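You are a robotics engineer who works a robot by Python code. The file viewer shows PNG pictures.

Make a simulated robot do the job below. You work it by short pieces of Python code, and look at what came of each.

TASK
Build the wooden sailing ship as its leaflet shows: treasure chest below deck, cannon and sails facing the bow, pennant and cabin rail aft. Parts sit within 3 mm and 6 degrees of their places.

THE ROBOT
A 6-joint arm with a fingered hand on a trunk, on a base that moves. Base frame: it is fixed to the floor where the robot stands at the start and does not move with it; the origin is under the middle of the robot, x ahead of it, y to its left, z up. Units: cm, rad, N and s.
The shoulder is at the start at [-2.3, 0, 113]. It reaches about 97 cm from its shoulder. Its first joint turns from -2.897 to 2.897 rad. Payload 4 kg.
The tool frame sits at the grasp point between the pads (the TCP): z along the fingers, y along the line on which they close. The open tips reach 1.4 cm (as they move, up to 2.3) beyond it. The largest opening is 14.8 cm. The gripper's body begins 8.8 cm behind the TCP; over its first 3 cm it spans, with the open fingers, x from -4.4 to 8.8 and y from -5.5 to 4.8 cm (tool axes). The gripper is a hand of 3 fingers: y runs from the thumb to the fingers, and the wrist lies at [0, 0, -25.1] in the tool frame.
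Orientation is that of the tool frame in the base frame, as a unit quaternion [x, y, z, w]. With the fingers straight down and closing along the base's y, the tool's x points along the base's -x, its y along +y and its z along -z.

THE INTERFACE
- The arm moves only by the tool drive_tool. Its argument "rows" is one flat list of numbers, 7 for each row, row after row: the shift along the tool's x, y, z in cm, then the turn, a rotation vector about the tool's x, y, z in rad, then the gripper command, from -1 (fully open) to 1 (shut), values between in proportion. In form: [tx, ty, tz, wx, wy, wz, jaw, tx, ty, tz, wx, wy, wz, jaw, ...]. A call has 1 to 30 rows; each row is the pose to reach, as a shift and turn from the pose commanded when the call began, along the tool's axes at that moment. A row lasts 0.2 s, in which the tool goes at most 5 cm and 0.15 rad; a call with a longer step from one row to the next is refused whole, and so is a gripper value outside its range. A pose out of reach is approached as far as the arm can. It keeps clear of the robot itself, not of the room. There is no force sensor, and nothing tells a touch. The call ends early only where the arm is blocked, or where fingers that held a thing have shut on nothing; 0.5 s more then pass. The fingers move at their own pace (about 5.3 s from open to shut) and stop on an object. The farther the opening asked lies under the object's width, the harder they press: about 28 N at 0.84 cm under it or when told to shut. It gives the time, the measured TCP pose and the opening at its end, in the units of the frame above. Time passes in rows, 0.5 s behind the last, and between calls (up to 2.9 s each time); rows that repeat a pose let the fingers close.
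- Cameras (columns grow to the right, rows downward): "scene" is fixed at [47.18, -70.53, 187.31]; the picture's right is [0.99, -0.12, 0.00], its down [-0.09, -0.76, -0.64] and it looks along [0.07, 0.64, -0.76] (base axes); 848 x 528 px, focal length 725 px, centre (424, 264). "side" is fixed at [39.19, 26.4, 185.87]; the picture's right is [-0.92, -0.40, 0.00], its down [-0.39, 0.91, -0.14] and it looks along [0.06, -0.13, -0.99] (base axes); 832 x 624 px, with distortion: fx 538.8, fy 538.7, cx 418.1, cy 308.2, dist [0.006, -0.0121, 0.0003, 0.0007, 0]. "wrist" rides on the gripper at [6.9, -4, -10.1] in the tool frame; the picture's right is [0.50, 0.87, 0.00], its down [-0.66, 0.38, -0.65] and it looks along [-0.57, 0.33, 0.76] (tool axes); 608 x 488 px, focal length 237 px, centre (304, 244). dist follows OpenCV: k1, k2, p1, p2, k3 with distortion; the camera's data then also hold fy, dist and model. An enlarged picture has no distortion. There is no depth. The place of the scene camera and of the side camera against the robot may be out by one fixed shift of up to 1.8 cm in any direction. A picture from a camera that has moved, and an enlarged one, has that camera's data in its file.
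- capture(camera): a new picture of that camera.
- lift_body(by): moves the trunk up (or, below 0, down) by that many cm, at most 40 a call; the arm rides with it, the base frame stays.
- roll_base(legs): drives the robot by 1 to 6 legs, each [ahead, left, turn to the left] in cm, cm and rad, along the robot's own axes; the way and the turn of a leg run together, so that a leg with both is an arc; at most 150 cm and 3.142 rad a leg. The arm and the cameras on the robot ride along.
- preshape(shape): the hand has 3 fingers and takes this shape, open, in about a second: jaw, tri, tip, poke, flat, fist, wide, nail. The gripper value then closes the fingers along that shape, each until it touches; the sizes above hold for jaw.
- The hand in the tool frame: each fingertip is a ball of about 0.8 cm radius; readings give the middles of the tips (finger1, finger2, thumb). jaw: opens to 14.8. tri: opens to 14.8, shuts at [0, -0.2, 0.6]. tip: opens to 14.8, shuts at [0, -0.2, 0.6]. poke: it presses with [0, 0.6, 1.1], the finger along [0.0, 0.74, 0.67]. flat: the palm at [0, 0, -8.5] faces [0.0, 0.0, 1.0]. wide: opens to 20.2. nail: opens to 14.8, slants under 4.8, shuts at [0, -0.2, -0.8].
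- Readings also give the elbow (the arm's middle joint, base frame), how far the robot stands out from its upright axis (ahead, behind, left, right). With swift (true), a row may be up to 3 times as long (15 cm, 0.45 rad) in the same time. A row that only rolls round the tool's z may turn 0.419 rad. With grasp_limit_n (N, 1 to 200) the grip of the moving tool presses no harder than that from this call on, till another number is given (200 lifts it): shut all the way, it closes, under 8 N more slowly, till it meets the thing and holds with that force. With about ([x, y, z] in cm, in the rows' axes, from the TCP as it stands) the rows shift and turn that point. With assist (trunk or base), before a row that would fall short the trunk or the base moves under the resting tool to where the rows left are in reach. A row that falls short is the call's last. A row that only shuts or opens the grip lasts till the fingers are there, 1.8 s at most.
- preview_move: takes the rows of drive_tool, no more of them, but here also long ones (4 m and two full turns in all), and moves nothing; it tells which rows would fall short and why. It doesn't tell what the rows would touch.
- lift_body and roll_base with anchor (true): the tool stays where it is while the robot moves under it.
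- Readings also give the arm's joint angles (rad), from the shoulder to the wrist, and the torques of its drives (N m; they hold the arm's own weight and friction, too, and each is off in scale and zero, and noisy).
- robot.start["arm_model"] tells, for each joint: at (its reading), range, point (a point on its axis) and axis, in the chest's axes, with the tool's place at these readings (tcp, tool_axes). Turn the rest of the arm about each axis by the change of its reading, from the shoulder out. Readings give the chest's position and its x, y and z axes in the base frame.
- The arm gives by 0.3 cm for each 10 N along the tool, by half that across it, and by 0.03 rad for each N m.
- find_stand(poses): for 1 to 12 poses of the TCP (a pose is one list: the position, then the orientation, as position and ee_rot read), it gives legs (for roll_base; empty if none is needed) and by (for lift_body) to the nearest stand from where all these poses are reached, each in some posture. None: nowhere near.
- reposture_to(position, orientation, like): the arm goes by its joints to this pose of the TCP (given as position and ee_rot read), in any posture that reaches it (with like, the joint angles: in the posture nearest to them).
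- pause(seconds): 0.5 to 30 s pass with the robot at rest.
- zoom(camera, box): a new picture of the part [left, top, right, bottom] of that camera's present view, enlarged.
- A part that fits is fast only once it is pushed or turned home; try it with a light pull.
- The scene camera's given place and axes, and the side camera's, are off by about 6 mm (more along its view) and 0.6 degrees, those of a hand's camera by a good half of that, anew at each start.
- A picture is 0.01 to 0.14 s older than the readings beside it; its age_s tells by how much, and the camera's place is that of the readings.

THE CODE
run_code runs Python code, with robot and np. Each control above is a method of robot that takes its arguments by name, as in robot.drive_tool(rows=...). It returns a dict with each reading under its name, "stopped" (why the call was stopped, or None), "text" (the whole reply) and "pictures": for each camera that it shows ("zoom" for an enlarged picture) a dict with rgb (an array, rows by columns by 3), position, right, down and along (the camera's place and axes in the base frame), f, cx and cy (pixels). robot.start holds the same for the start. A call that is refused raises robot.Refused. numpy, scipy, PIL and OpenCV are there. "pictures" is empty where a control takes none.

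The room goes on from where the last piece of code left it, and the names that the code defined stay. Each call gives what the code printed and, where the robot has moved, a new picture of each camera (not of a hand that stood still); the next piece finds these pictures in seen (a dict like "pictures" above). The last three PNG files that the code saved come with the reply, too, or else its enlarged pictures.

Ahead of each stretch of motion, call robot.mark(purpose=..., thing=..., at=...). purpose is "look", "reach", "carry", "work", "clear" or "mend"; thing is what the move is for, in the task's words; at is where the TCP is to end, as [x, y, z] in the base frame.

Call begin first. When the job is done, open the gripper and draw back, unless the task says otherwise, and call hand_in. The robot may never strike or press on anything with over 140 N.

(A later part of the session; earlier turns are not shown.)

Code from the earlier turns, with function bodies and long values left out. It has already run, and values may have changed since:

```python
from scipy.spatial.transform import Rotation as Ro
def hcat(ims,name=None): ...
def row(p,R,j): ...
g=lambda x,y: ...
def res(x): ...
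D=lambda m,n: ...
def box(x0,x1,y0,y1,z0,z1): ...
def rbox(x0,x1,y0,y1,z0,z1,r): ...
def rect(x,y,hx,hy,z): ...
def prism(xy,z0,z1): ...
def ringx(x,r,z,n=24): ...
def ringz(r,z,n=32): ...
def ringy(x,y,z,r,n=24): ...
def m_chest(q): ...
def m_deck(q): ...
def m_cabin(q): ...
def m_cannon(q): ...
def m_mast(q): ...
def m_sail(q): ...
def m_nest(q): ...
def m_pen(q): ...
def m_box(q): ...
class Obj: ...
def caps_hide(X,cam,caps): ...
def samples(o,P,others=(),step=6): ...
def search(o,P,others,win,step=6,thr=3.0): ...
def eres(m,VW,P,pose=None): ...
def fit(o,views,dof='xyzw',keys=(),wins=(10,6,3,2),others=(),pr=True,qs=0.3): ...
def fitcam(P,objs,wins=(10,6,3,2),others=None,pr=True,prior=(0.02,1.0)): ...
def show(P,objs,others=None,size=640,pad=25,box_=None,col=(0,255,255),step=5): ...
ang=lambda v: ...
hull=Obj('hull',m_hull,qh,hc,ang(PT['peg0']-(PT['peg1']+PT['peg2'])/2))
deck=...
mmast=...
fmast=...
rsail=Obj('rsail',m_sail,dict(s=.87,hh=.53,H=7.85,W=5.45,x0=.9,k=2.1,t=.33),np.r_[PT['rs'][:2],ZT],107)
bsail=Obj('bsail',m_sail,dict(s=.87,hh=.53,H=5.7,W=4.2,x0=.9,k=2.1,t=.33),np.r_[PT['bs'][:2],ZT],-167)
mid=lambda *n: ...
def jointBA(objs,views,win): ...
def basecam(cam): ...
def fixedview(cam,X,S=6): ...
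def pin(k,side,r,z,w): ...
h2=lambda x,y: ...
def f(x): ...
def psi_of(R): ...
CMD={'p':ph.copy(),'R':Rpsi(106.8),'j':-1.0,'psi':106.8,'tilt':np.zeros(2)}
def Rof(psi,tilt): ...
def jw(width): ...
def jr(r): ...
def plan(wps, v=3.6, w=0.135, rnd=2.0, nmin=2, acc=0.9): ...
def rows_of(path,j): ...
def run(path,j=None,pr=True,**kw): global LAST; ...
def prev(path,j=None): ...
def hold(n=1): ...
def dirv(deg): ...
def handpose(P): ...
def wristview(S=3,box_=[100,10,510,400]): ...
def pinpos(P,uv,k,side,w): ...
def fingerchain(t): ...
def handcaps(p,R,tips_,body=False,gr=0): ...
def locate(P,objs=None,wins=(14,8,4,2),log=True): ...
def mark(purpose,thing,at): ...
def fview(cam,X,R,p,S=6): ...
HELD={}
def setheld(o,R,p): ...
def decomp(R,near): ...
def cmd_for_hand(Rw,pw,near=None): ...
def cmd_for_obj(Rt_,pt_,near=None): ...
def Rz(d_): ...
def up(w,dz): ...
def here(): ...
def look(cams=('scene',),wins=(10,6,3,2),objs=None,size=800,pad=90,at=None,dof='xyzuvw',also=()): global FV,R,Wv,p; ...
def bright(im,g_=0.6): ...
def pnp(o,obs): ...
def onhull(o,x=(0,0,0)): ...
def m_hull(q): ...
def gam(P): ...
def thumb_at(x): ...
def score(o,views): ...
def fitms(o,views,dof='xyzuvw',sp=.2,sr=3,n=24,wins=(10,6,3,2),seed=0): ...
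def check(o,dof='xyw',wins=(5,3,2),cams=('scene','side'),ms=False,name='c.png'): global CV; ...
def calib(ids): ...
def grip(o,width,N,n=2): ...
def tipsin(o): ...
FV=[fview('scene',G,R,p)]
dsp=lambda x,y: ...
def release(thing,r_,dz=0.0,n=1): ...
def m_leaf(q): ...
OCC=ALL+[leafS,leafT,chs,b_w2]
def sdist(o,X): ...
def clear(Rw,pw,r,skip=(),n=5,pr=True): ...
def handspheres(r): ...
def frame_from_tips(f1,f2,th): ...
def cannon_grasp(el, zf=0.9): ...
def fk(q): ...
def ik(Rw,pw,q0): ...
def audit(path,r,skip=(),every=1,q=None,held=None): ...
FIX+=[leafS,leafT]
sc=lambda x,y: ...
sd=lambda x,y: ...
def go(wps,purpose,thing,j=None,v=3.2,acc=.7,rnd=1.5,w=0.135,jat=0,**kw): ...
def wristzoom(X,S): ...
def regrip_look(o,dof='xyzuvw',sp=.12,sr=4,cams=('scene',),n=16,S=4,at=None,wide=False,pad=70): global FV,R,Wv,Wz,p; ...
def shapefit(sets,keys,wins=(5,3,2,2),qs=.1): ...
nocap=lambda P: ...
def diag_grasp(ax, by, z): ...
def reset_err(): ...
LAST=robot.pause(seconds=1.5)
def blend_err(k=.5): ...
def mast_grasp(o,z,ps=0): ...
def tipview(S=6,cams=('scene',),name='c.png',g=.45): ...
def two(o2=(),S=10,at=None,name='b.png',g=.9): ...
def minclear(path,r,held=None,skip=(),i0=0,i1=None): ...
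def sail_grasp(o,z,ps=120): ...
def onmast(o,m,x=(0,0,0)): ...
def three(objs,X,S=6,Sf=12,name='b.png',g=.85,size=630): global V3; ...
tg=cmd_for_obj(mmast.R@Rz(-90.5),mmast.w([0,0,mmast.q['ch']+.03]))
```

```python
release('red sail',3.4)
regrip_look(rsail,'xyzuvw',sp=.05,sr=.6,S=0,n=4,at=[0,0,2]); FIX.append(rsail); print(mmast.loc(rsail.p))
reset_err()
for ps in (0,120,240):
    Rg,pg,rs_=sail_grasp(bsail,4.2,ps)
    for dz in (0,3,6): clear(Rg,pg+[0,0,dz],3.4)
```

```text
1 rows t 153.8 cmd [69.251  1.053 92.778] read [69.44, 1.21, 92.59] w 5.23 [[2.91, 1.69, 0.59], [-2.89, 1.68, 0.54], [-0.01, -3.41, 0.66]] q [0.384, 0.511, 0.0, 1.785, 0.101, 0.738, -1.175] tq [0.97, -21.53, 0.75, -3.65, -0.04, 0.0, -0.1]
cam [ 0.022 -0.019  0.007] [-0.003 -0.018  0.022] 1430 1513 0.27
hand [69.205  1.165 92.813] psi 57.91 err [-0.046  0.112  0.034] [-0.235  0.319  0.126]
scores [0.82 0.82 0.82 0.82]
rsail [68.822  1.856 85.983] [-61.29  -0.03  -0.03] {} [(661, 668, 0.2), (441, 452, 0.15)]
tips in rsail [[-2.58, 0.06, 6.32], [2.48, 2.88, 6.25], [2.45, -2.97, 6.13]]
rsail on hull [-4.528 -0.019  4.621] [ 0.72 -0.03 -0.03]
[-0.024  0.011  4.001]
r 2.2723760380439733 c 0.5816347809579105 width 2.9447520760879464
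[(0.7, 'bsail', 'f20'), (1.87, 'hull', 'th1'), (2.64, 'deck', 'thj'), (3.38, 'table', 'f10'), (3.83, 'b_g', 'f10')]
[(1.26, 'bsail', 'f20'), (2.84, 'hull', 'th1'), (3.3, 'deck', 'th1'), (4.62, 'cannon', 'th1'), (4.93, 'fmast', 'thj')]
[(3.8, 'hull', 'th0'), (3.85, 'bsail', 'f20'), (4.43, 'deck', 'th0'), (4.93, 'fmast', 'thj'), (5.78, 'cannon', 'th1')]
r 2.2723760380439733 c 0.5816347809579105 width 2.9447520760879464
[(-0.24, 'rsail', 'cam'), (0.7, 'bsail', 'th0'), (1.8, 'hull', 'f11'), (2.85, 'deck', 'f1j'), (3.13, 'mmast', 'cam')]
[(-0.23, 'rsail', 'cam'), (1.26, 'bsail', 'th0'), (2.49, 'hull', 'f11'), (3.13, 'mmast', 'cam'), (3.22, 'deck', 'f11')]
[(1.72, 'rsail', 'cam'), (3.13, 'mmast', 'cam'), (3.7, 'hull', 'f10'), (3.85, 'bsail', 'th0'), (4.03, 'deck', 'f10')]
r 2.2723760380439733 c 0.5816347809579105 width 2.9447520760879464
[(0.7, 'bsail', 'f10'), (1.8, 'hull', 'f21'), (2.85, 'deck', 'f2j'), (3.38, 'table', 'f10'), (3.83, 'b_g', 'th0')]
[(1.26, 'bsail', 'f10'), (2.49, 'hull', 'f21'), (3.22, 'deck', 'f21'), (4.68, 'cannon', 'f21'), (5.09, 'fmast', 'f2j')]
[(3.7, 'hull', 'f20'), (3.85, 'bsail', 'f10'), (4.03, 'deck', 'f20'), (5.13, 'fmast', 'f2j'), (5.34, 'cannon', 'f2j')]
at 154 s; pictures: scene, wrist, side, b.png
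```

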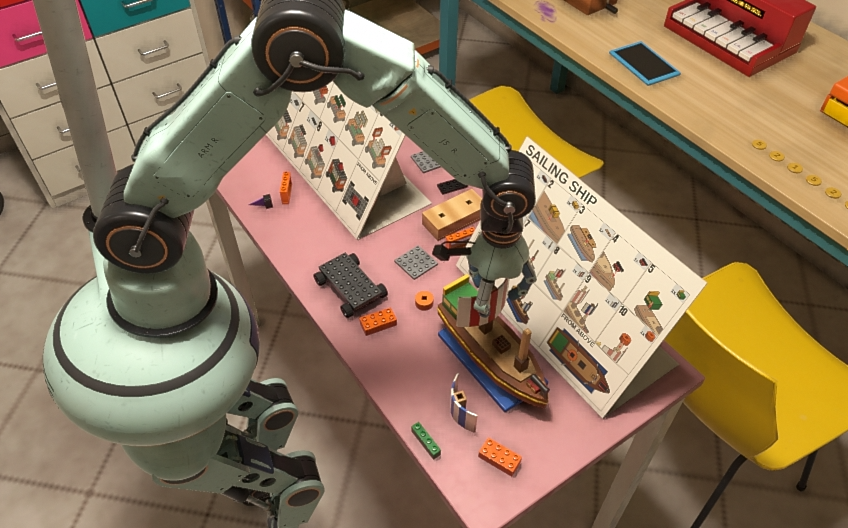

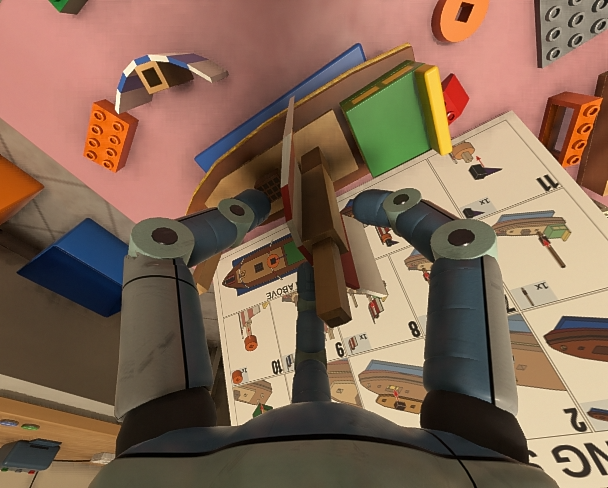

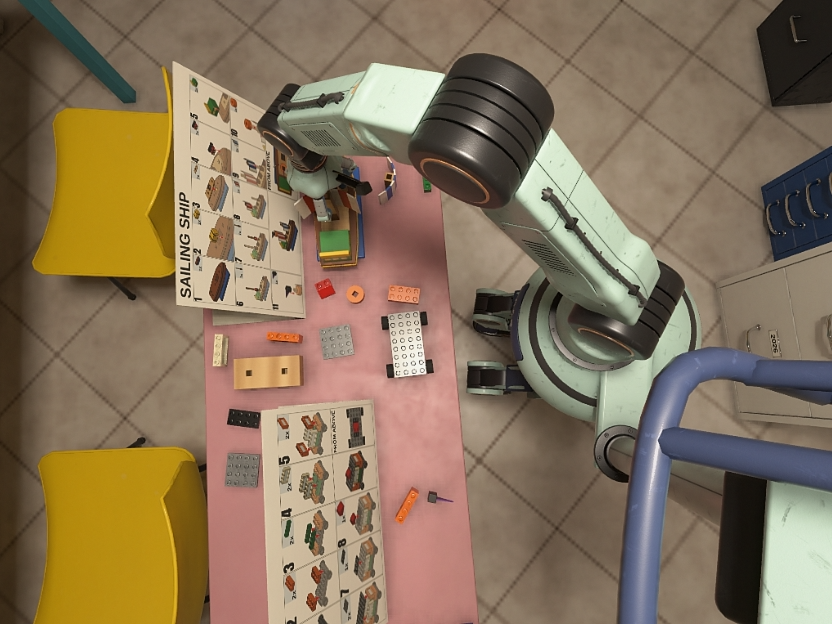

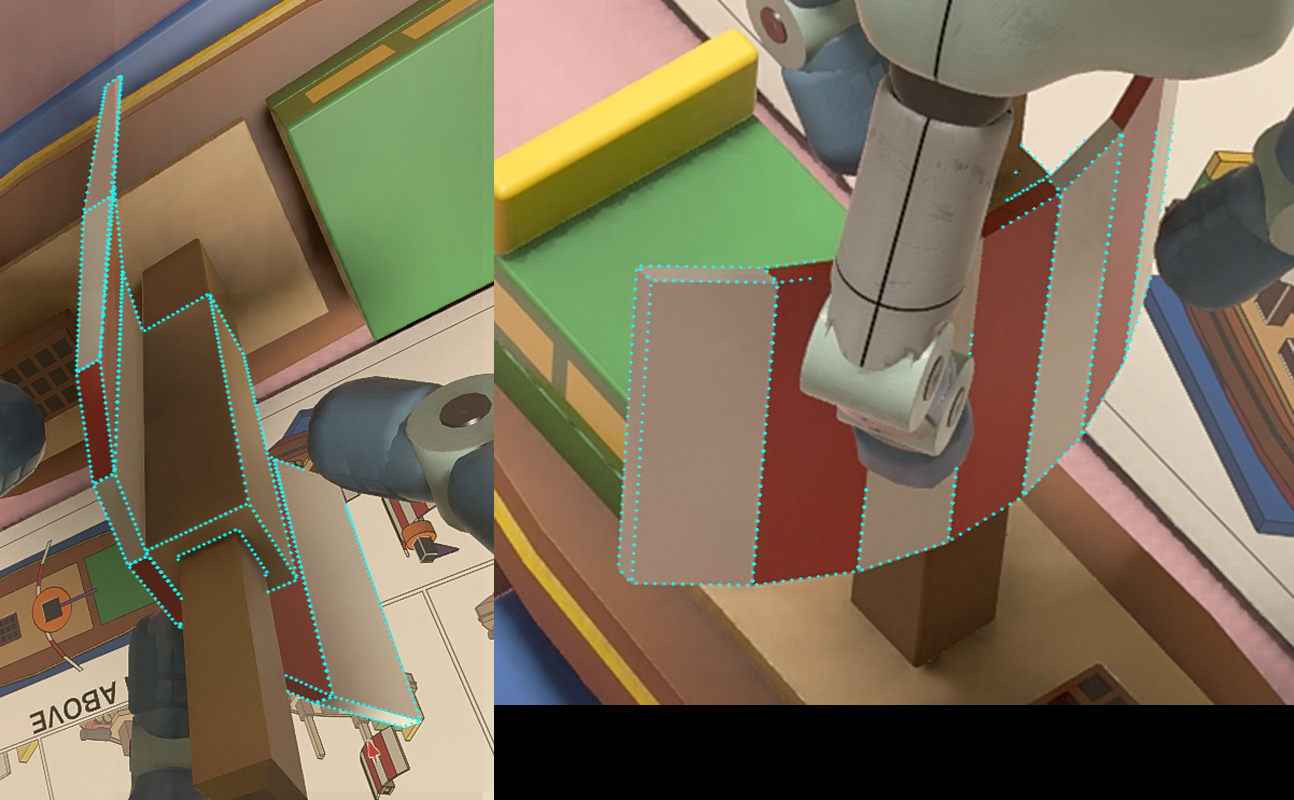

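```python
Rg0,pg0,rs_=sail_grasp(bsail,4.1,120); c0=pg0-[0,0,.6]
for a in (-14,14):
    Rt=Ro.from_rotvec(bsail.R[:,0]*np.radians(a)).as_matrix(); Rg=Rt@Rg0; pg=c0+Rt@[0,0,.6]; print(a,-Rg[:,2])
    for dz in (0,2,4,6): clear(Rg,pg+[0,0,dz],3.4)
Rt=Ro.from_rotvec(bsail.R[:,0]*np.radians(-14)).as_matrix(); Rg=Rt@Rg0; pg=c0+Rt@[0,0,.6]
tg=cmd_for_hand(Rg,pg,-40); print(tg)
# at the ship
Rs=fmast.R@Rz(-90); ps_=fmast.w([0,0,3.02]); Rh=Rs@bsail.R.T@Rg; ph=ps_+Rs@bsail.loc(pg)
for dz in (0,4,9): clear(Rh,ph+[0,0,dz],3.4,skip=(bsail,))
wps=[up(here(),8.6),(np.array([63.5,-9.5,100]),10,tg[2]*.4),(tg[0]+[-.3,-1,11],tg[1]+10,tg[2]*.95),up(tg,5),tg]
path=plan(wps,v=3.0,acc=.55,rnd=1.2,w=.14); print(len(path)); audit(path,3.4)
```

```text
r 2.2723760380439733 c 0.5816347809579105 width 2.9447520760879464
-14 [ 0.052 -0.236  0.97 ]
[(0.65, 'bsail', 'th0'), (2.32, 'hull', 'f1j'), (2.57, 'table', 'f20'), (2.74, 'rsail', 'cam'), (3.08, 'b_g', 'f2j')]
[(0.65, 'bsail', 'f20'), (2.57, 'hull', 'f11'), (2.8, 'rsail', 'cam'), (3.41, 'deck', 'f1j'), (3.93, 'fmast', 'cam')]
[(1.36, 'bsail', 'f20'), (2.7, 'hull', 'f1j'), (3.49, 'rsail', 'cam'), (3.74, 'deck', 'f11'), (4.04, 'mmast', 'cam')]
[(3.07, 'bsail', 'f20'), (3.72, 'hull', 'f10'), (4.02, 'deck', 'f10'), (4.04, 'mmast', 'cam'), (4.73, 'rsail', 'cam')]
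14 [-0.052  0.236  0.97 ]
[(-1.4, 'rsail', 'cam'), (0.65, 'bsail', 'f20'), (1.53, 'hull', 'f1j'), (2.36, 'mmast', 'cam'), (2.55, 'deck', 'f1j')]
[(-1.4, 'rsail', 'cam'), (0.65, 'bsail', 'th0'), (2.09, 'hull', 'f11'), (2.36, 'mmast', 'cam'), (2.78, 'deck', 'f11')]
[(-1.4, 'rsail', 'cam'), (1.36, 'bsail', 'th0'), (2.36, 'mmast', 'cam'), (2.54, 'hull', 'f1j'), (3.22, 'deck', 'f11')]
[(-0.95, 'rsail', 'cam'), (2.36, 'mmast', 'cam'), (3.07, 'bsail', 'th0'), (3.68, 'hull', 'f10'), (3.94, 'deck', 'f1j')]
(array([ 61.924, -10.759,  79.857]), np.float64(-47.50489468737959), array([0.239, 0.053]))
[(1.5, 'fmast', 'f10'), (2.19, 'rsail', 'f11'), (3.26, 'mmast', 'f11'), (4.4, 'cannon', 'f20'), (5.07, 'deck', 'f10')]
[(1.49, 'fmast', 'f10'), (3.03, 'rsail', 'f1j'), (3.26, 'mmast', 'f11'), (8.08, 'cannon', 'f20'), (9.03, 'deck', 'f10')]
[(4.14, 'mmast', 'f11'), (4.2, 'fmast', 'f20'), (5.6, 'rsail', 'f10'), (12.95, 'cannon', 'f20'), (13.63, 'leafS', 'f2j')]
26
0 [69.3  1.1 93.  57.8] [ 0.39  0.51  1.78  0.11  0.74 -1.18] [(0.83, 'rsail', 'th0'), (1.27, 'mmast', 'f10')] 
1 [69.3  1.1 93.8 57.8] [ 0.39  0.49  1.78  0.1   0.76 -1.18] [(0.83, 'rsail', 'th0'), (1.27, 'mmast', 'f10')] 
2 [69.3  1.1 95.2 57.8] [ 0.39  0.47  1.77  0.1   0.79 -1.17] [(0.92, 'rsail', 'th0'), (1.27, 'mmast', 'f10')] 
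3 [69.3  1.1 97.  57.8] [ 0.39  0.44  1.76  0.1   0.83 -1.17] [(1.27, 'mmast', 'f10'), (2.11, 'rsail', 'th0')] 
4 [69.2  1.  99.4 57.8] [ 0.39  0.4   1.74  0.09  0.89 -1.16] [(1.26, 'mmast', 'f10'), (4.25, 'rsail', 'th0')] 
5 [ 68.9   0.5 101.2  55.1] [ 0.41  0.37  1.73  0.1   0.93 -1.13] [(2.2, 'mmast', 'f10'), (6.0, 'rsail', 'th0')] 
6 [ 68.1  -1.  101.1  48.3] [ 0.45  0.36  1.76  0.12  0.92 -1.06] [(1.55, 'mmast', 'f10'), (5.89, 'rsail', 'f10')] 
7 [ 67.2  -2.6 100.9  41.2] [ 0.49  0.36  1.78  0.13  0.92 -0.99] [(2.25, 'mmast', 'f10'), (5.72, 'rsail', 'f10')] 
8 [ 66.4  -4.2 100.7  34. ] [ 0.53  0.35  1.8   0.15  0.91 -0.92] [(2.96, 'mmast', 'f10'), (5.55, 'rsail', 'f10')] 
9 [ 65.5  -5.8 100.5  26.9] [ 0.57  0.35  1.81  0.17  0.91 -0.85] [(3.69, 'mmast', 'f10'), (5.69, 'rsail', 'f10')] 
10 [ 64.7  -7.4 100.3  19.7] [ 0.61  0.35  1.82  0.18  0.91 -0.78] [(4.53, 'mmast', 'f10'), (6.26, 'rsail', 'f10')] 
11 [ 63.8  -8.9 100.   12.6] [ 0.65  0.36  1.83  0.2   0.91 -0.7 ] [(5.39, 'mmast', 'f10'), (7.24, 'rsail', 'f10')] 
12 [63.3 -9.7 99.2  5.7] [ 0.68  0.37  1.84  0.22  0.9  -0.62] [(5.2, 'mmast', 'f1j'), (7.49, 'rsail', 'f10')] 
13 [ 63.1 -10.   97.9  -0.9] [ 0.69  0.4   1.85  0.24  0.89 -0.54] [(5.2, 'mmast', 'f11'), (7.11, 'rsail', 'f1j')] 
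14 [ 62.8 -10.3  96.6  -7.6] [ 0.71  0.42  1.85  0.26  0.87 -0.46] [(5.05, 'mmast', 'f11'), (6.81, 'rsail', 'f1j')] 
15 [ 62.5 -10.7  95.3 -14.3] [ 0.72  0.45  1.85  0.29  0.86 -0.38] [(5.18, 'mmast', 'f1j'), (6.52, 'fmast', 'f10')] 
16 [ 62.3 -11.   94.  -21. ] [ 0.73  0.48  1.85  0.31  0.85 -0.3 ] [(5.87, 'fmast', 'f1j'), (5.98, 'mmast', 'f11')] 
17 [ 62.  -11.3  92.8 -27.7] [ 0.75  0.51  1.85  0.33  0.84 -0.21] [(5.86, 'fmast', 'f11'), (6.39, 'mmast', 'f1j')] 
18 [ 61.8 -11.6  91.4 -34.3] [ 0.76  0.54  1.85  0.35  0.83 -0.13] [(5.92, 'fmast', 'f11'), (7.02, 'mmast', 'f1j')] 
19 [ 61.7 -11.5  89.3 -40. ] [ 0.76  0.59  1.85  0.38  0.8  -0.06] [(5.83, 'fmast', 'f11'), (6.1, 'deck', 'f10')] 
20 [ 61.8 -11.   86.5 -44.7] [ 0.75  0.65  1.85  0.41  0.75 -0.  ] [(3.73, 'bsail', 'f20'), (4.09, 'hull', 'f10')] 
21 [ 61.9 -10.8  84.1 -47.2] [0.74 0.7  1.84 0.43 0.71 0.02] [(1.56, 'bsail', 'f20'), (2.88, 'hull', 'f10')] 
22 [ 61.9 -10.8  82.3 -47.5] [0.73 0.74 1.83 0.45 0.68 0.01] [(0.65, 'bsail', 'f20'), (2.65, 'hull', 'f11')] 
23 [ 61.9 -10.8  80.9 -47.5] [ 0.73  0.77  1.82  0.46  0.66 -0.01] [(0.65, 'bsail', 'f20'), (2.49, 'hull', 'f11')] 
24 [ 61.9 -10.8  80.1 -47.5] [ 0.73  0.78  1.82  0.47  0.65 -0.02] [(0.65, 'bsail', 'f20'), (2.32, 'hull', 'f1j')] 
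25 [ 61.9 -10.8  79.9 -47.5] [ 0.73  0.79  1.82  0.47  0.65 -0.02] [(0.65, 'bsail', 'th0'), (2.32, 'hull', 'f1j')]
at 154 s; pictures: none, as the robot has not moved
```

```python
Rt=Ro.from_rotvec(bsail.R[:,0]*np.radians(-12)).as_matrix(); Rg=Rt@Rg0; pg=c0+Rt@[0,0,.6]
tg=cmd_for_hand(Rg,pg,-40)
wps=[up(here(),8.8),(np.array([63.5,-9.5,100.3]),10,tg[2]*.4),(tg[0]+[-.3,-1,11],tg[1]+10,tg[2]*.95),up(tg,5),tg]
path=plan(wps,v=3.0,acc=.55,rnd=1.2,w=.14); minclear(path,3.4,skip=(bsail,),i0=5)
go(wps,'reach','blue sail',v=3.0,acc=.55,rnd=1.2,w=.14)
regrip_look(bsail,'xyw',sp=.05,sr=.6,S=0,n=4)
check(rsail,'xyzuvw',name=None)
```

```text
[(1.75, 'mmast', 'f10', 6), (2.23, 'hull', 'f1j', 24), (2.23, 'hull', 'f1j', 25)] []
26 rows t 159.3 cmd [ 61.919 -10.739  79.862] read [61.98, -10.71, 79.64] w 5.21 [[2.91, 1.69, 0.59], [-2.89, 1.68, 0.54], [-0.01, -3.41, 0.66]] q [0.723, 0.784, 0.0, 1.84, 0.459, 0.604, -0.01] tq [1.51, -23.66, 0.67, -2.15, 0.07, 0.12, -0.16]
cam [ 0.931  0.121 -0.291] [ 0.056 -0.212  0.143] 744 951 0.54
hand [ 61.921 -10.659  79.935] psi -47.14 err [0.002 0.079 0.073] [ 0.931  0.121 -0.291]
scores [0.45 0.45 0.45 0.45]
bsail [ 62.461 -10.4    75.195] [-167.51    0.      0.  ] {} [(490, 597, 0.7), (78, 86, 0.1)]
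tips in bsail [[-2.78, 0.03, 4.17], [2.26, 2.83, 3.56], [2.28, -2.89, 4.75]]
bsail on hull [  3.308 -11.388  -6.167] [-105.5    0.     0. ]
rsail [68.812  1.827 85.992] [-61.27  -0.02  -0.03] {} [(302, 357, 0.12), (430, 436, 0.1)]
rsail on hull [-4.508 -0.042  4.63 ] [ 0.73 -0.02 -0.03]
at 159 s; pictures: scene, wrist, side, b.png
```

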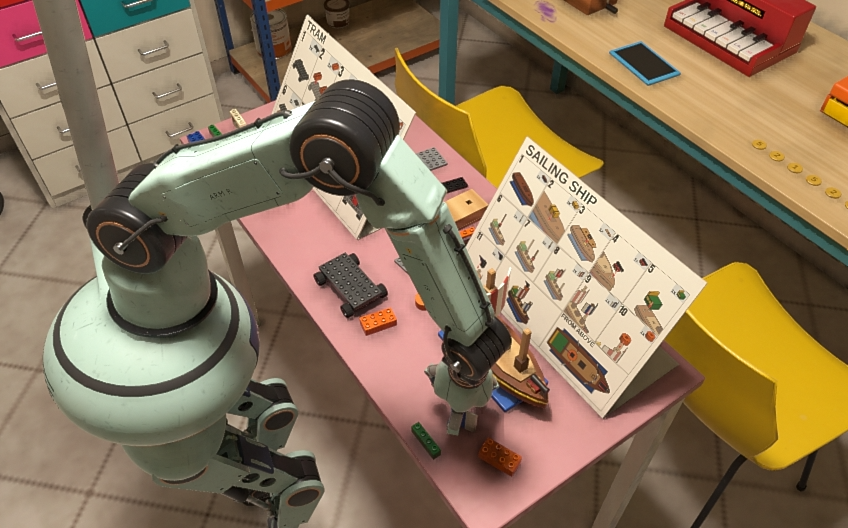

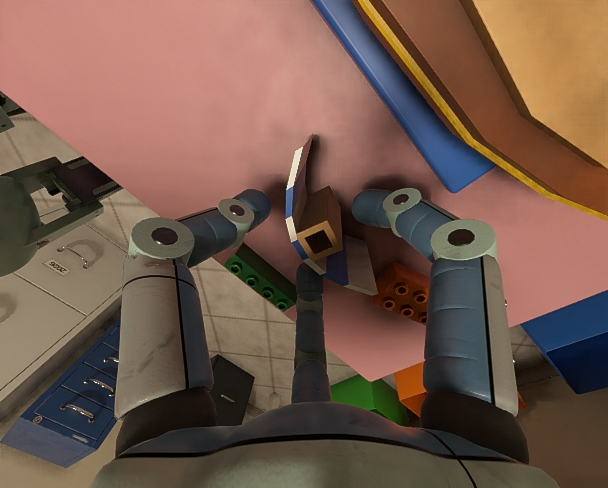

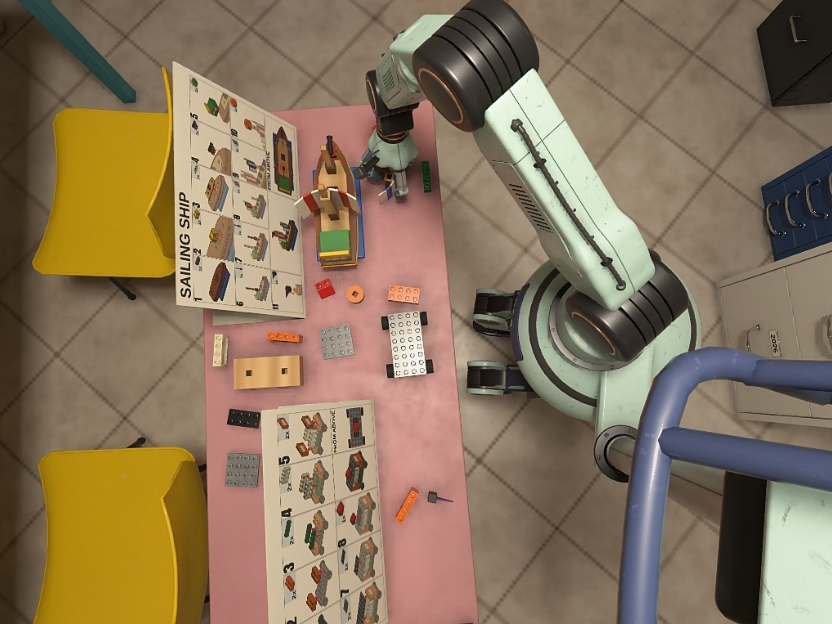

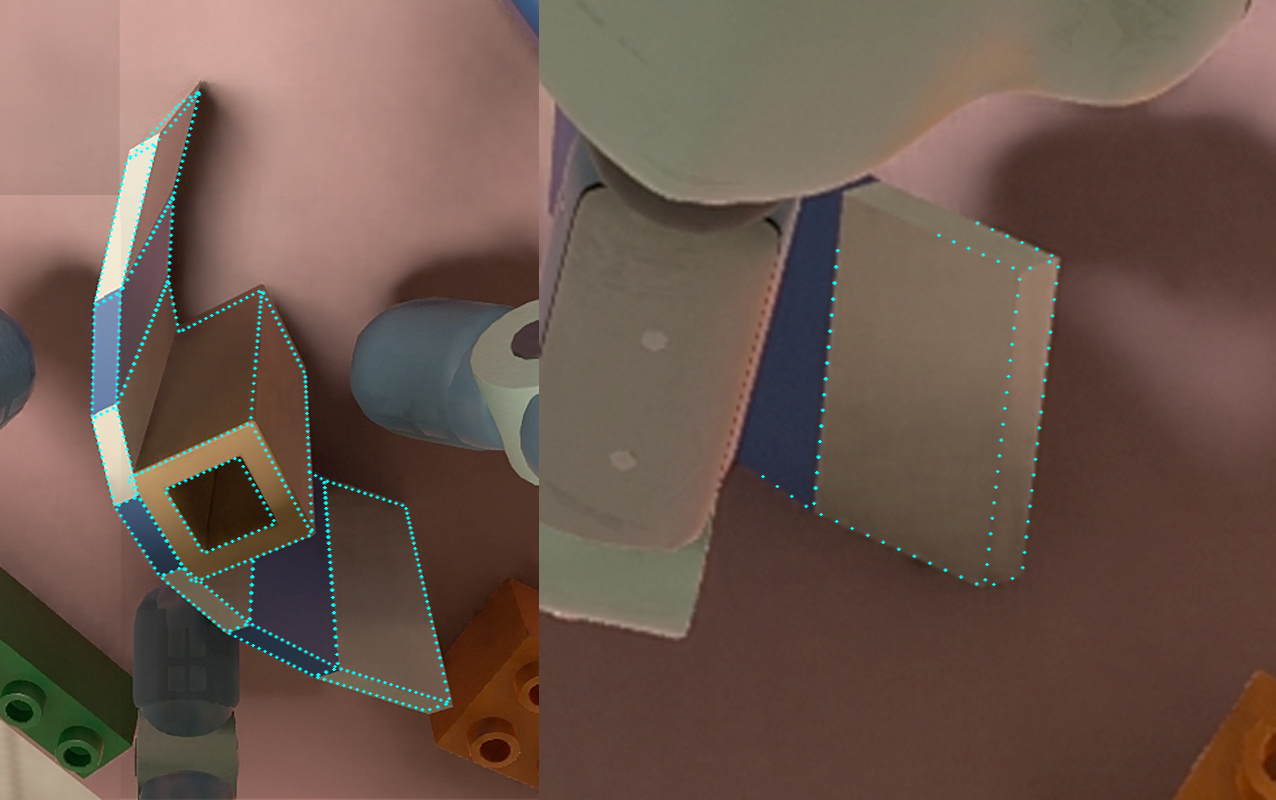

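```python
reset_err(); Wv=wristview(); R,p=locate(Wv,[bsail,deck,hull],wins=(20,14,8,4,2)); tipsin(bsail)
T=bsail.loc(np.array(LAST['fingertips'])@R.T+p).mean(0); print(T); assert abs(T[0]-.58)<.2 and abs(T[1])<.3
mark('reach','blue sail',CMD['p'])
r_=grip(bsail,2.2,7,n=3)
regrip_look(bsail,'xyzuvw',sp=.1,sr=2,S=0,n=12,cams=('scene','side'))
three([bsail],bsail.w([0,0,3]),S=3,Sf=8)
```

```text
cam [ 1.738  0.011 -0.219] [ 0.023 -0.373  0.203] 552 727 0.47
hand [ 61.918 -10.661  79.911] psi -46.94 err [-0.001  0.078  0.049] [ 1.738  0.011 -0.219]
tips in bsail [[-2.78, 0.02, 4.16], [2.25, 2.82, 3.49], [2.29, -2.89, 4.76]]
[ 0.587 -0.017  4.139]
in hand [-0.009  1.129  4.618] [-119.87   -0.4    13.7 ]
3 rows t 160.7 cmd [ 61.919 -10.739  79.862] read [61.98, -10.72, 79.68] w 2.69 [[1.78, 1.09, 0.62], [-1.68, 0.82, 0.39], [0.0, -1.89, 0.47]] q [0.723, 0.782, 0.0, 1.841, 0.459, 0.602, -0.01] tq [1.45, -23.4, 0.83, -2.28, -0.01, 0.18, -0.03]
cam [-0.558 -0.173  0.036] [-0.041  0.104  0.07 ] 204 268 0.27
hand [ 61.915 -10.672  80.028] psi -46.96 err [-0.004  0.067  0.166] [ 1.18  -0.162 -0.18 ]
scores [0.6  0.6  0.6  0.6  0.26 0.25 0.24 0.23]
bsail [ 62.297 -10.558  75.39 ] [-167.81   -1.87    0.35] {} [(508, 554, 0.4), (61, 92, 0.23), (150, 155, 0.43)]
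in hand [-0.197  1.068  4.526] [-120.63   -2.19   13.48]
tips in bsail [[-1.56, -0.04, 4.09], [1.56, 1.48, 3.84], [1.49, -1.64, 4.51]]
bsail on hull [  3.37  -11.607  -5.972] [-105.8    -1.87    0.35]
at 161 s; pictures: scene, wrist, side, b.png
```

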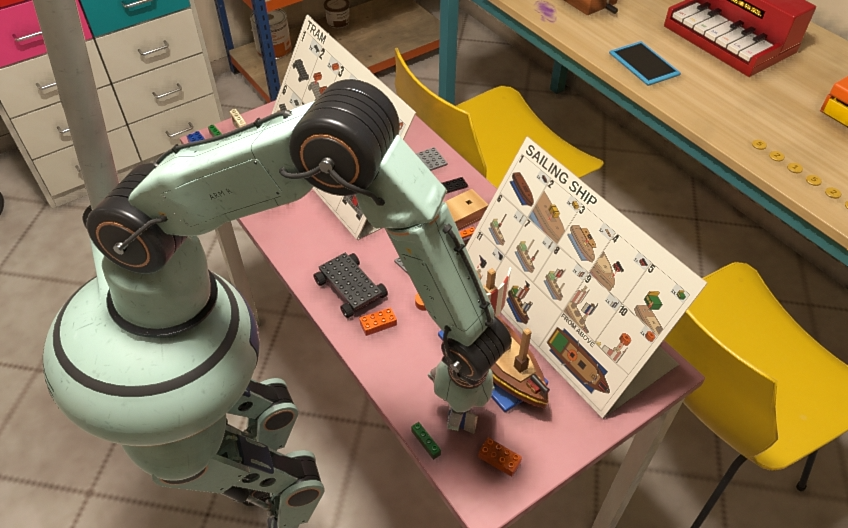

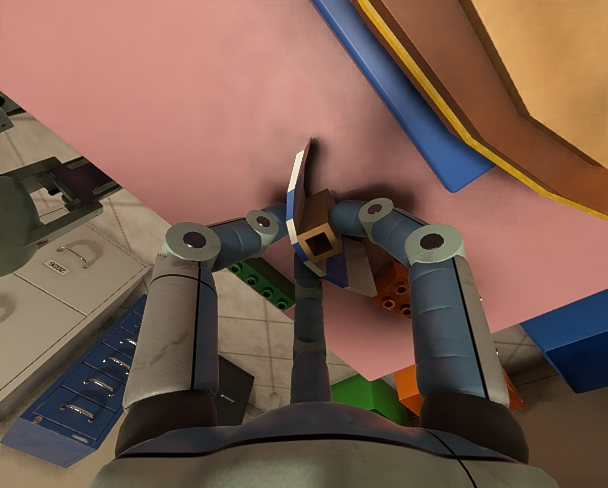

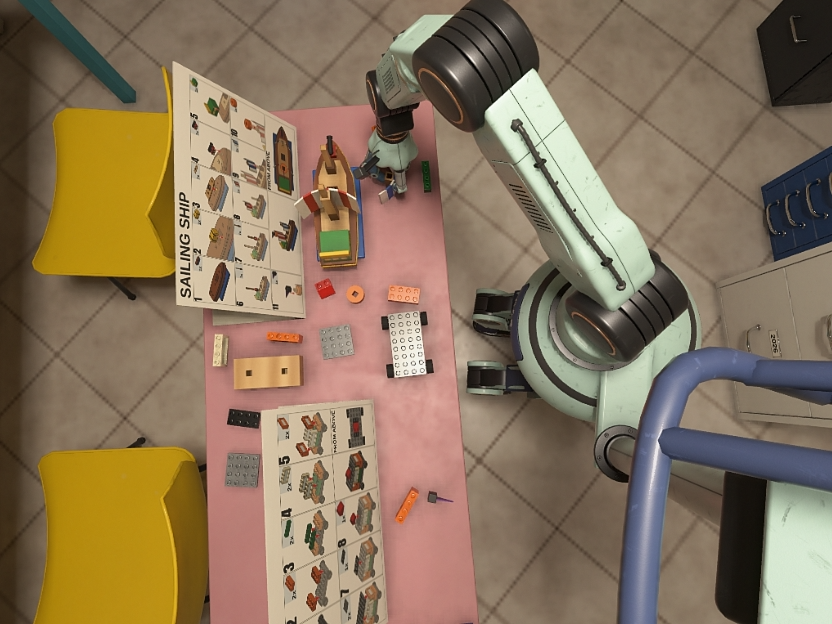

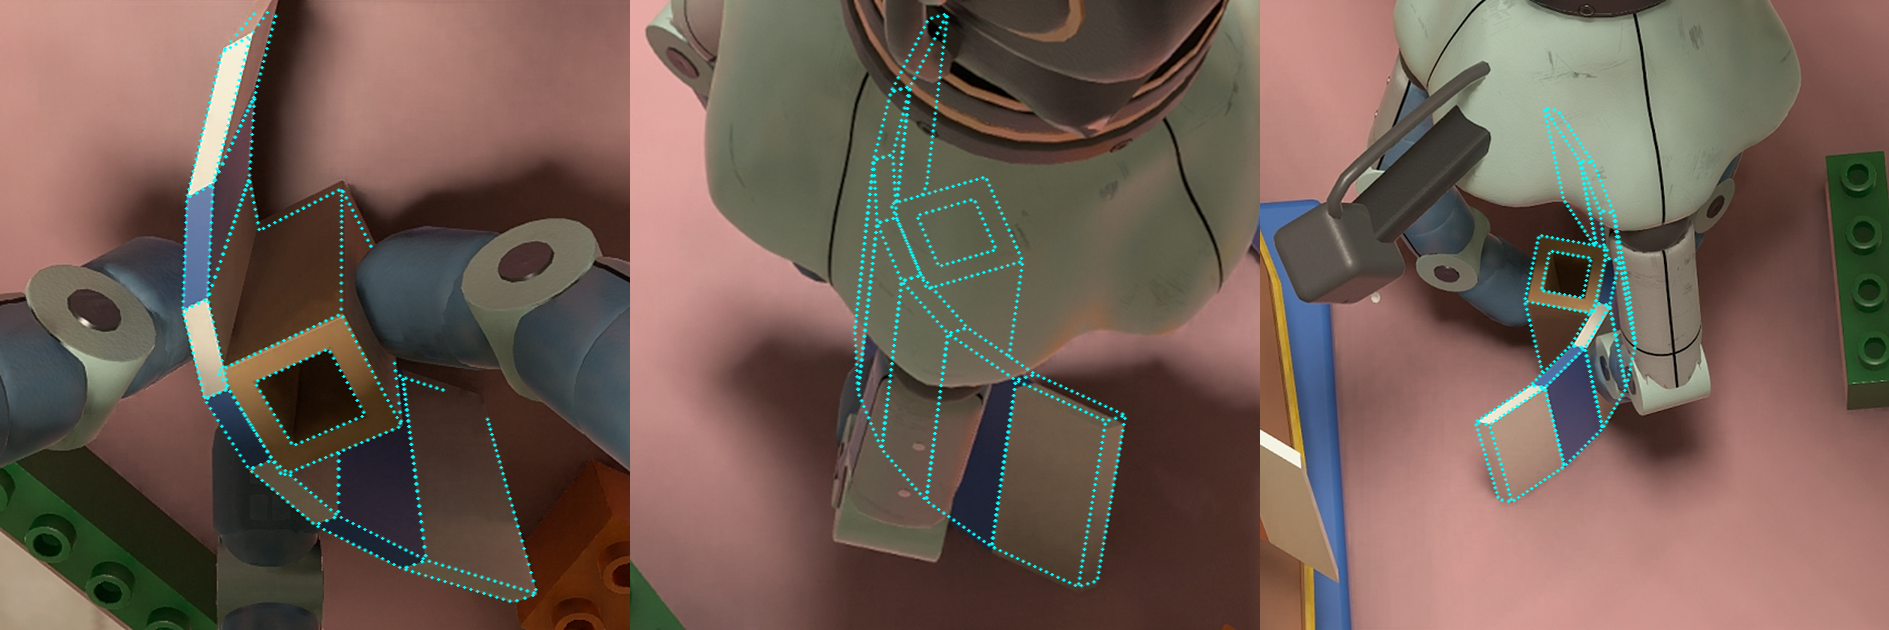

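```python
reset_err(); bsail.q['H']=6.0; bsail.build(); HELD['p']=HELD['p']+HELD['R']@[0,0,-.2]
regrip_look(bsail,'xyzuvw',sp=.1,sr=1.5,S=0,n=16,cams=('scene','side'))
shapefit([(bsail,[Wz]+FV,'xyzuvw',OCC)],['H','W','k'],wins=(4,3,2,2),qs=.3); setheld(bsail,R,p); print(bsail.p,bsail.ypr())
three([bsail],bsail.w([0,0,3]),S=3,Sf=8)
```

```text
cam [ 1.181 -0.158 -0.186] [-0.017 -0.269  0.273] 207 271 0.29
hand [ 61.915 -10.672  80.027] psi -46.96 err [-0.004  0.067  0.165] [ 1.181 -0.158 -0.186]
scores [0.6 0.6 0.6 0.6 0.6 0.6 0.6 0.6]
bsail [ 62.29  -10.563  75.18 ] [-167.81   -1.9     0.41] {} [(510, 553, 0.4), (77, 95, 0.2), (155, 155, 0.62)]
in hand [-0.23   1.109  4.729] [-120.64   -2.22   13.54]
tips in bsail [[-1.56, -0.03, 4.3], [1.56, 1.48, 4.05], [1.49, -1.64, 4.72]]
bsail on hull [  3.372 -11.615  -6.182] [-105.8    -1.9     0.41]
{'H': 5.829, 'W': 4.306, 'k': 2.428} [[0.36, 0.21, 0.38]]
in hand [-0.216  1.07   4.643] [-120.85   -1.96   12.98]
[ 62.278 -10.545  75.274] [-168.08    -1.691   -0.145]
at 161 s; pictures: b.png
```

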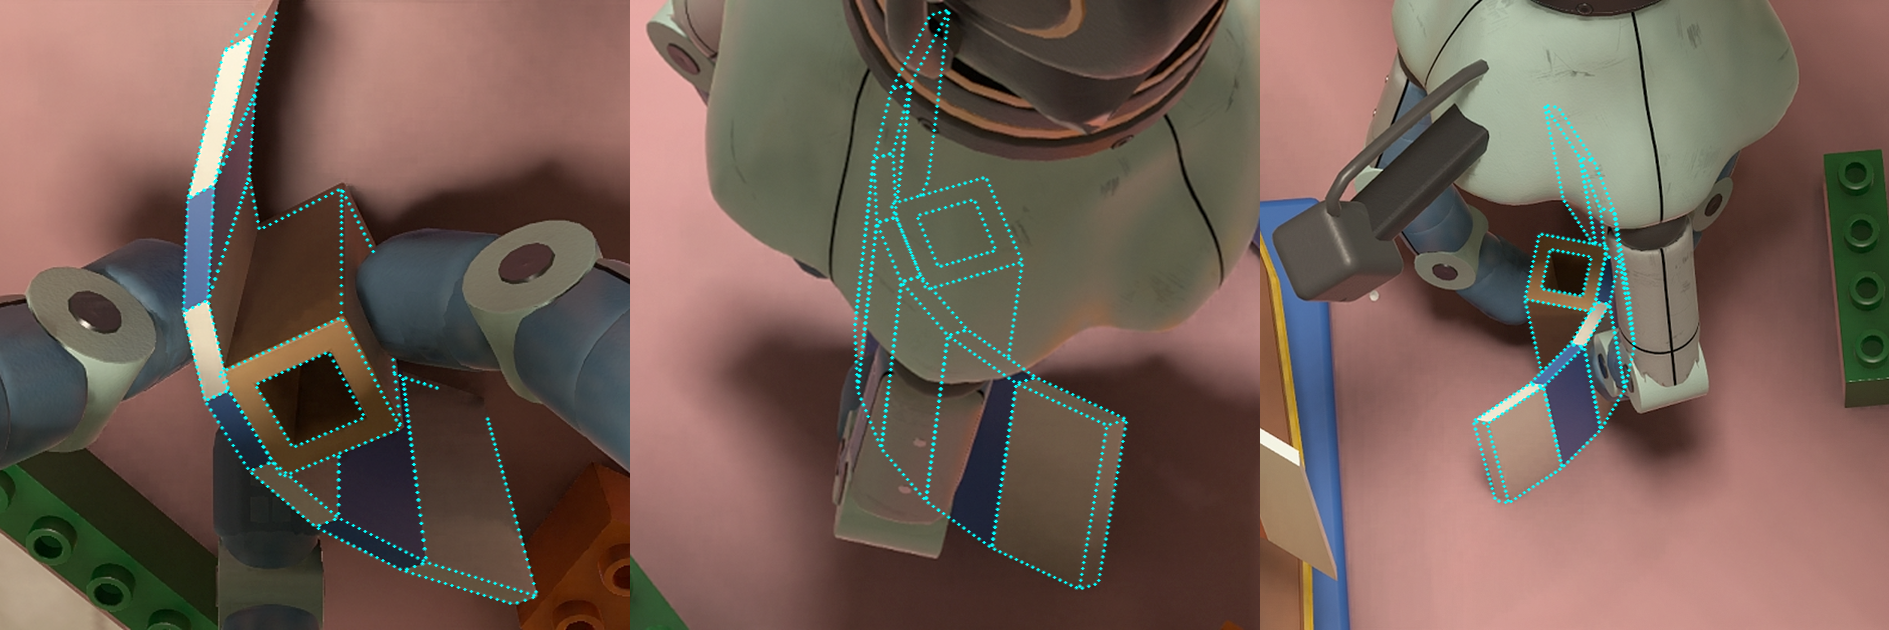

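```python
bsail.q.update(H=5.783,W=4.253,k=2.399); bsail.build(); reset_err()
Wv=wristview(); R,p=handpose(Wv); bsail.R=R@HELD['R']; bsail.p=R@HELD['p']+p; Wz=gam(Wv)
fitms(bsail,[Wz],'xyzuvw',n=30,sp=.15,sr=1.5); setheld(bsail,R,p); tipsin(bsail)
three([bsail],bsail.w([0,0,3]),S=3,Sf=8)
```

```text
scores [0.79 0.79 0.79 0.79 0.79 0.79 0.79 0.79]
bsail [ 62.354 -10.426  75.371] [-168.26   -1.69    0.28] {} [(537, 561, 0.17)]
in hand [0.001 0.944 4.438] [-121.09   -1.49   12.28]
tips in bsail [[-1.5, 0.05, 3.94], [1.61, 1.6, 3.75], [1.57, -1.54, 4.35]]
at 161 s; pictures: b.png
```

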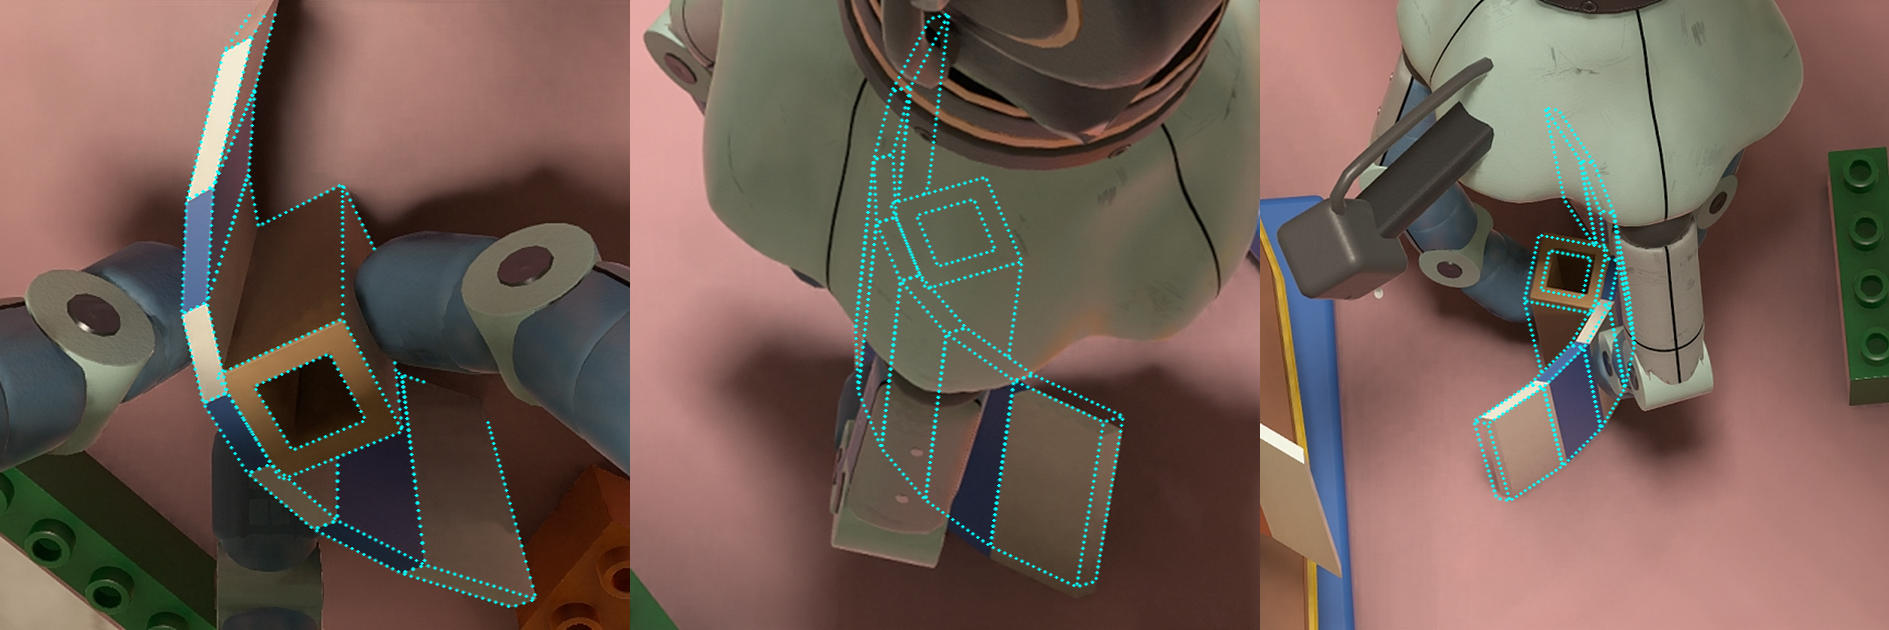

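```python
tg=cmd_for_obj(fmast.R@Rz(-90),fmast.w([0,0,fmast.q['H']]),60); print(tg)
t0=CMD['tilt'].copy()
wps=[up(here(),7),(np.array([63.5,-11,94]),-25,t0*.8+tg[2]*.2),(np.array([68.5,-9.8,99.5]),15,t0*.4+tg[2]*.6),(tg[0]+[-1,-.5,2.4],tg[1]-4,tg[2]),up(tg,0.7)]
path=plan(wps,v=2.6,acc=.5,rnd=1.1,w=.13); print(len(path)); audit(path,2.0,skip=(bsail,),held=bsail,every=2)
a_,b_=minclear(path,2.0,bsail,i1=-4); assert a_>2 and b_>1.5
go(wps,'carry','blue sail',v=2.6,acc=.5,rnd=1.1,w=.13)
regrip_look(bsail,'xyzuvw',sp=.15,sr=2,S=0,n=16,cams=('scene','side'),at=[0,0,2]); onmast(bsail,fmast)
three([bsail,fmast],bsail.p,S=6)
```

```text
(array([73.833, -7.236, 97.268]), np.float64(59.12996474857841), array([-0.078,  0.201]))
25
0 [ 61.9 -10.7  80.1 -47.5] [0.72 0.77 1.84 0.45 0.61 0.01] [(2.25, 'rsail', 'cam'), (2.81, 'hull', 'f1j')] (2.74, 'b_o')
2 [ 61.9 -10.7  82.1 -47.5] [0.72 0.73 1.85 0.43 0.64 0.03] [(2.33, 'rsail', 'cam'), (3.19, 'hull', 'f11')] (2.78, 'b_o')
4 [ 61.9 -10.7  86.1 -47.1] [0.73 0.64 1.86 0.39 0.71 0.07] [(3.91, 'mmast', 'cam'), (4.39, 'rsail', 'cam')] (4.55, 'hull')
6 [ 62.7 -10.9  90.3 -36.7] [ 0.72  0.56  1.84  0.31  0.8  -0.02] [(5.18, 'fmast', 'f11'), (5.92, 'mmast', 'cam')] (4.61, 'hull')
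8 [ 63.7 -10.9  94.  -23.9] [ 0.7   0.51  1.78  0.24  0.89 -0.15] [(5.68, 'fmast', 'f1j'), (6.59, 'mmast', 'f1j')] (7.08, 'cannon')
10 [ 65.2 -10.6  95.9 -11.4] [ 0.66  0.51  1.72  0.18  0.95 -0.28] [(5.7, 'fmast', 'f1j'), (6.29, 'mmast', 'f1j')] (5.17, 'fmast')
12 [ 66.8 -10.2  97.6   1.1] [ 0.63  0.51  1.64  0.12  1.02 -0.43] [(5.93, 'fmast', 'f1j'), (6.05, 'mmast', 'f1j')] (2.95, 'fmast')
14 [68.3 -9.8 99.2 13.7] [ 0.6   0.52  1.57  0.08  1.09 -0.58] [(5.9, 'mmast', 'f1j'), (6.34, 'fmast', 'f10')] (2.82, 'fmast')
16 [69.7 -9.2 99.5 26.2] [ 0.56  0.55  1.5   0.03  1.13 -0.74] [(5.6, 'mmast', 'f1j'), (5.64, 'fmast', 'f20')] (2.45, 'fmast')
18 [71.1 -8.6 99.6 38.7] [ 0.53  0.58  1.43 -0.01  1.18 -0.91] [(5.11, 'fmast', 'f20'), (5.4, 'mmast', 'f1j')] (2.39, 'fmast')
20 [72.3 -8.  99.6 50.4] [ 0.5   0.62  1.37 -0.04  1.22 -1.07] [(5.1, 'fmast', 'f20'), (5.36, 'mmast', 'f1j')] (2.35, 'fmast')
22 [73.4 -7.5 98.7 57.1] [ 0.48  0.66  1.32 -0.06  1.23 -1.16] [(4.15, 'fmast', 'f20'), (5.15, 'mmast', 'f11')] (1.44, 'fmast')
24 [73.8 -7.2 98.  59.1] [ 0.47  0.68  1.31 -0.06  1.23 -1.19] [(3.39, 'fmast', 'f20'), (4.9, 'mmast', 'f11')] (0.91, 'fmast')
[(2.25, 'rsail', 'cam', 0), (2.25, 'rsail', 'cam', 1), (2.33, 'rsail', 'cam', 2)] [(2.33, 'fmast', 19), (2.35, 'fmast', 20), (2.39, 'fmast', 18)]
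25 rows t 166.1 cmd [73.833 -7.236 97.968] read [73.98, -7.16, 97.7] w 2.64 [[1.77, 1.14, 0.57], [-1.43, 1.03, 0.56], [0.02, -1.79, 0.47]] q [0.473, 0.675, 0.0, 1.316, -0.054, 1.218, -1.189] tq [1.47, -25.27, 0.64, -4.48, -0.07, 0.28, -0.03]
cam [ 0.197 -0.165 -0.174] [-0.036 -0.025 -0.044] 1480 1499 0.23
hand [73.828 -7.15  97.96 ] psi 59.6 err [-0.005  0.086 -0.008] [ 0.197 -0.165 -0.174]
scores [0.7  0.7  0.7  0.7  0.7  0.7  0.37 0.32]
bsail [73.328 -6.521 93.433] [-60.11   1.77  -0.89] {} [(561, 568, 0.3), (225, 236, 0.34), (303, 318, 0.54)]
in hand [0.158 1.031 4.478] [-118.91   -0.23   11.08]
tips in bsail [[-1.45, 0.08, 3.97], [1.41, 1.5, 3.69], [1.5, -1.59, 4.39]]
bsail on hull [ 4.983  0.028 12.071] [ 1.9   1.77 -0.89]
bsail on fmast [-0.188  0.001  0.639] [ 1.69  1.78 -0.89]
at 166 s; pictures: scene, wrist, side, b.png
```

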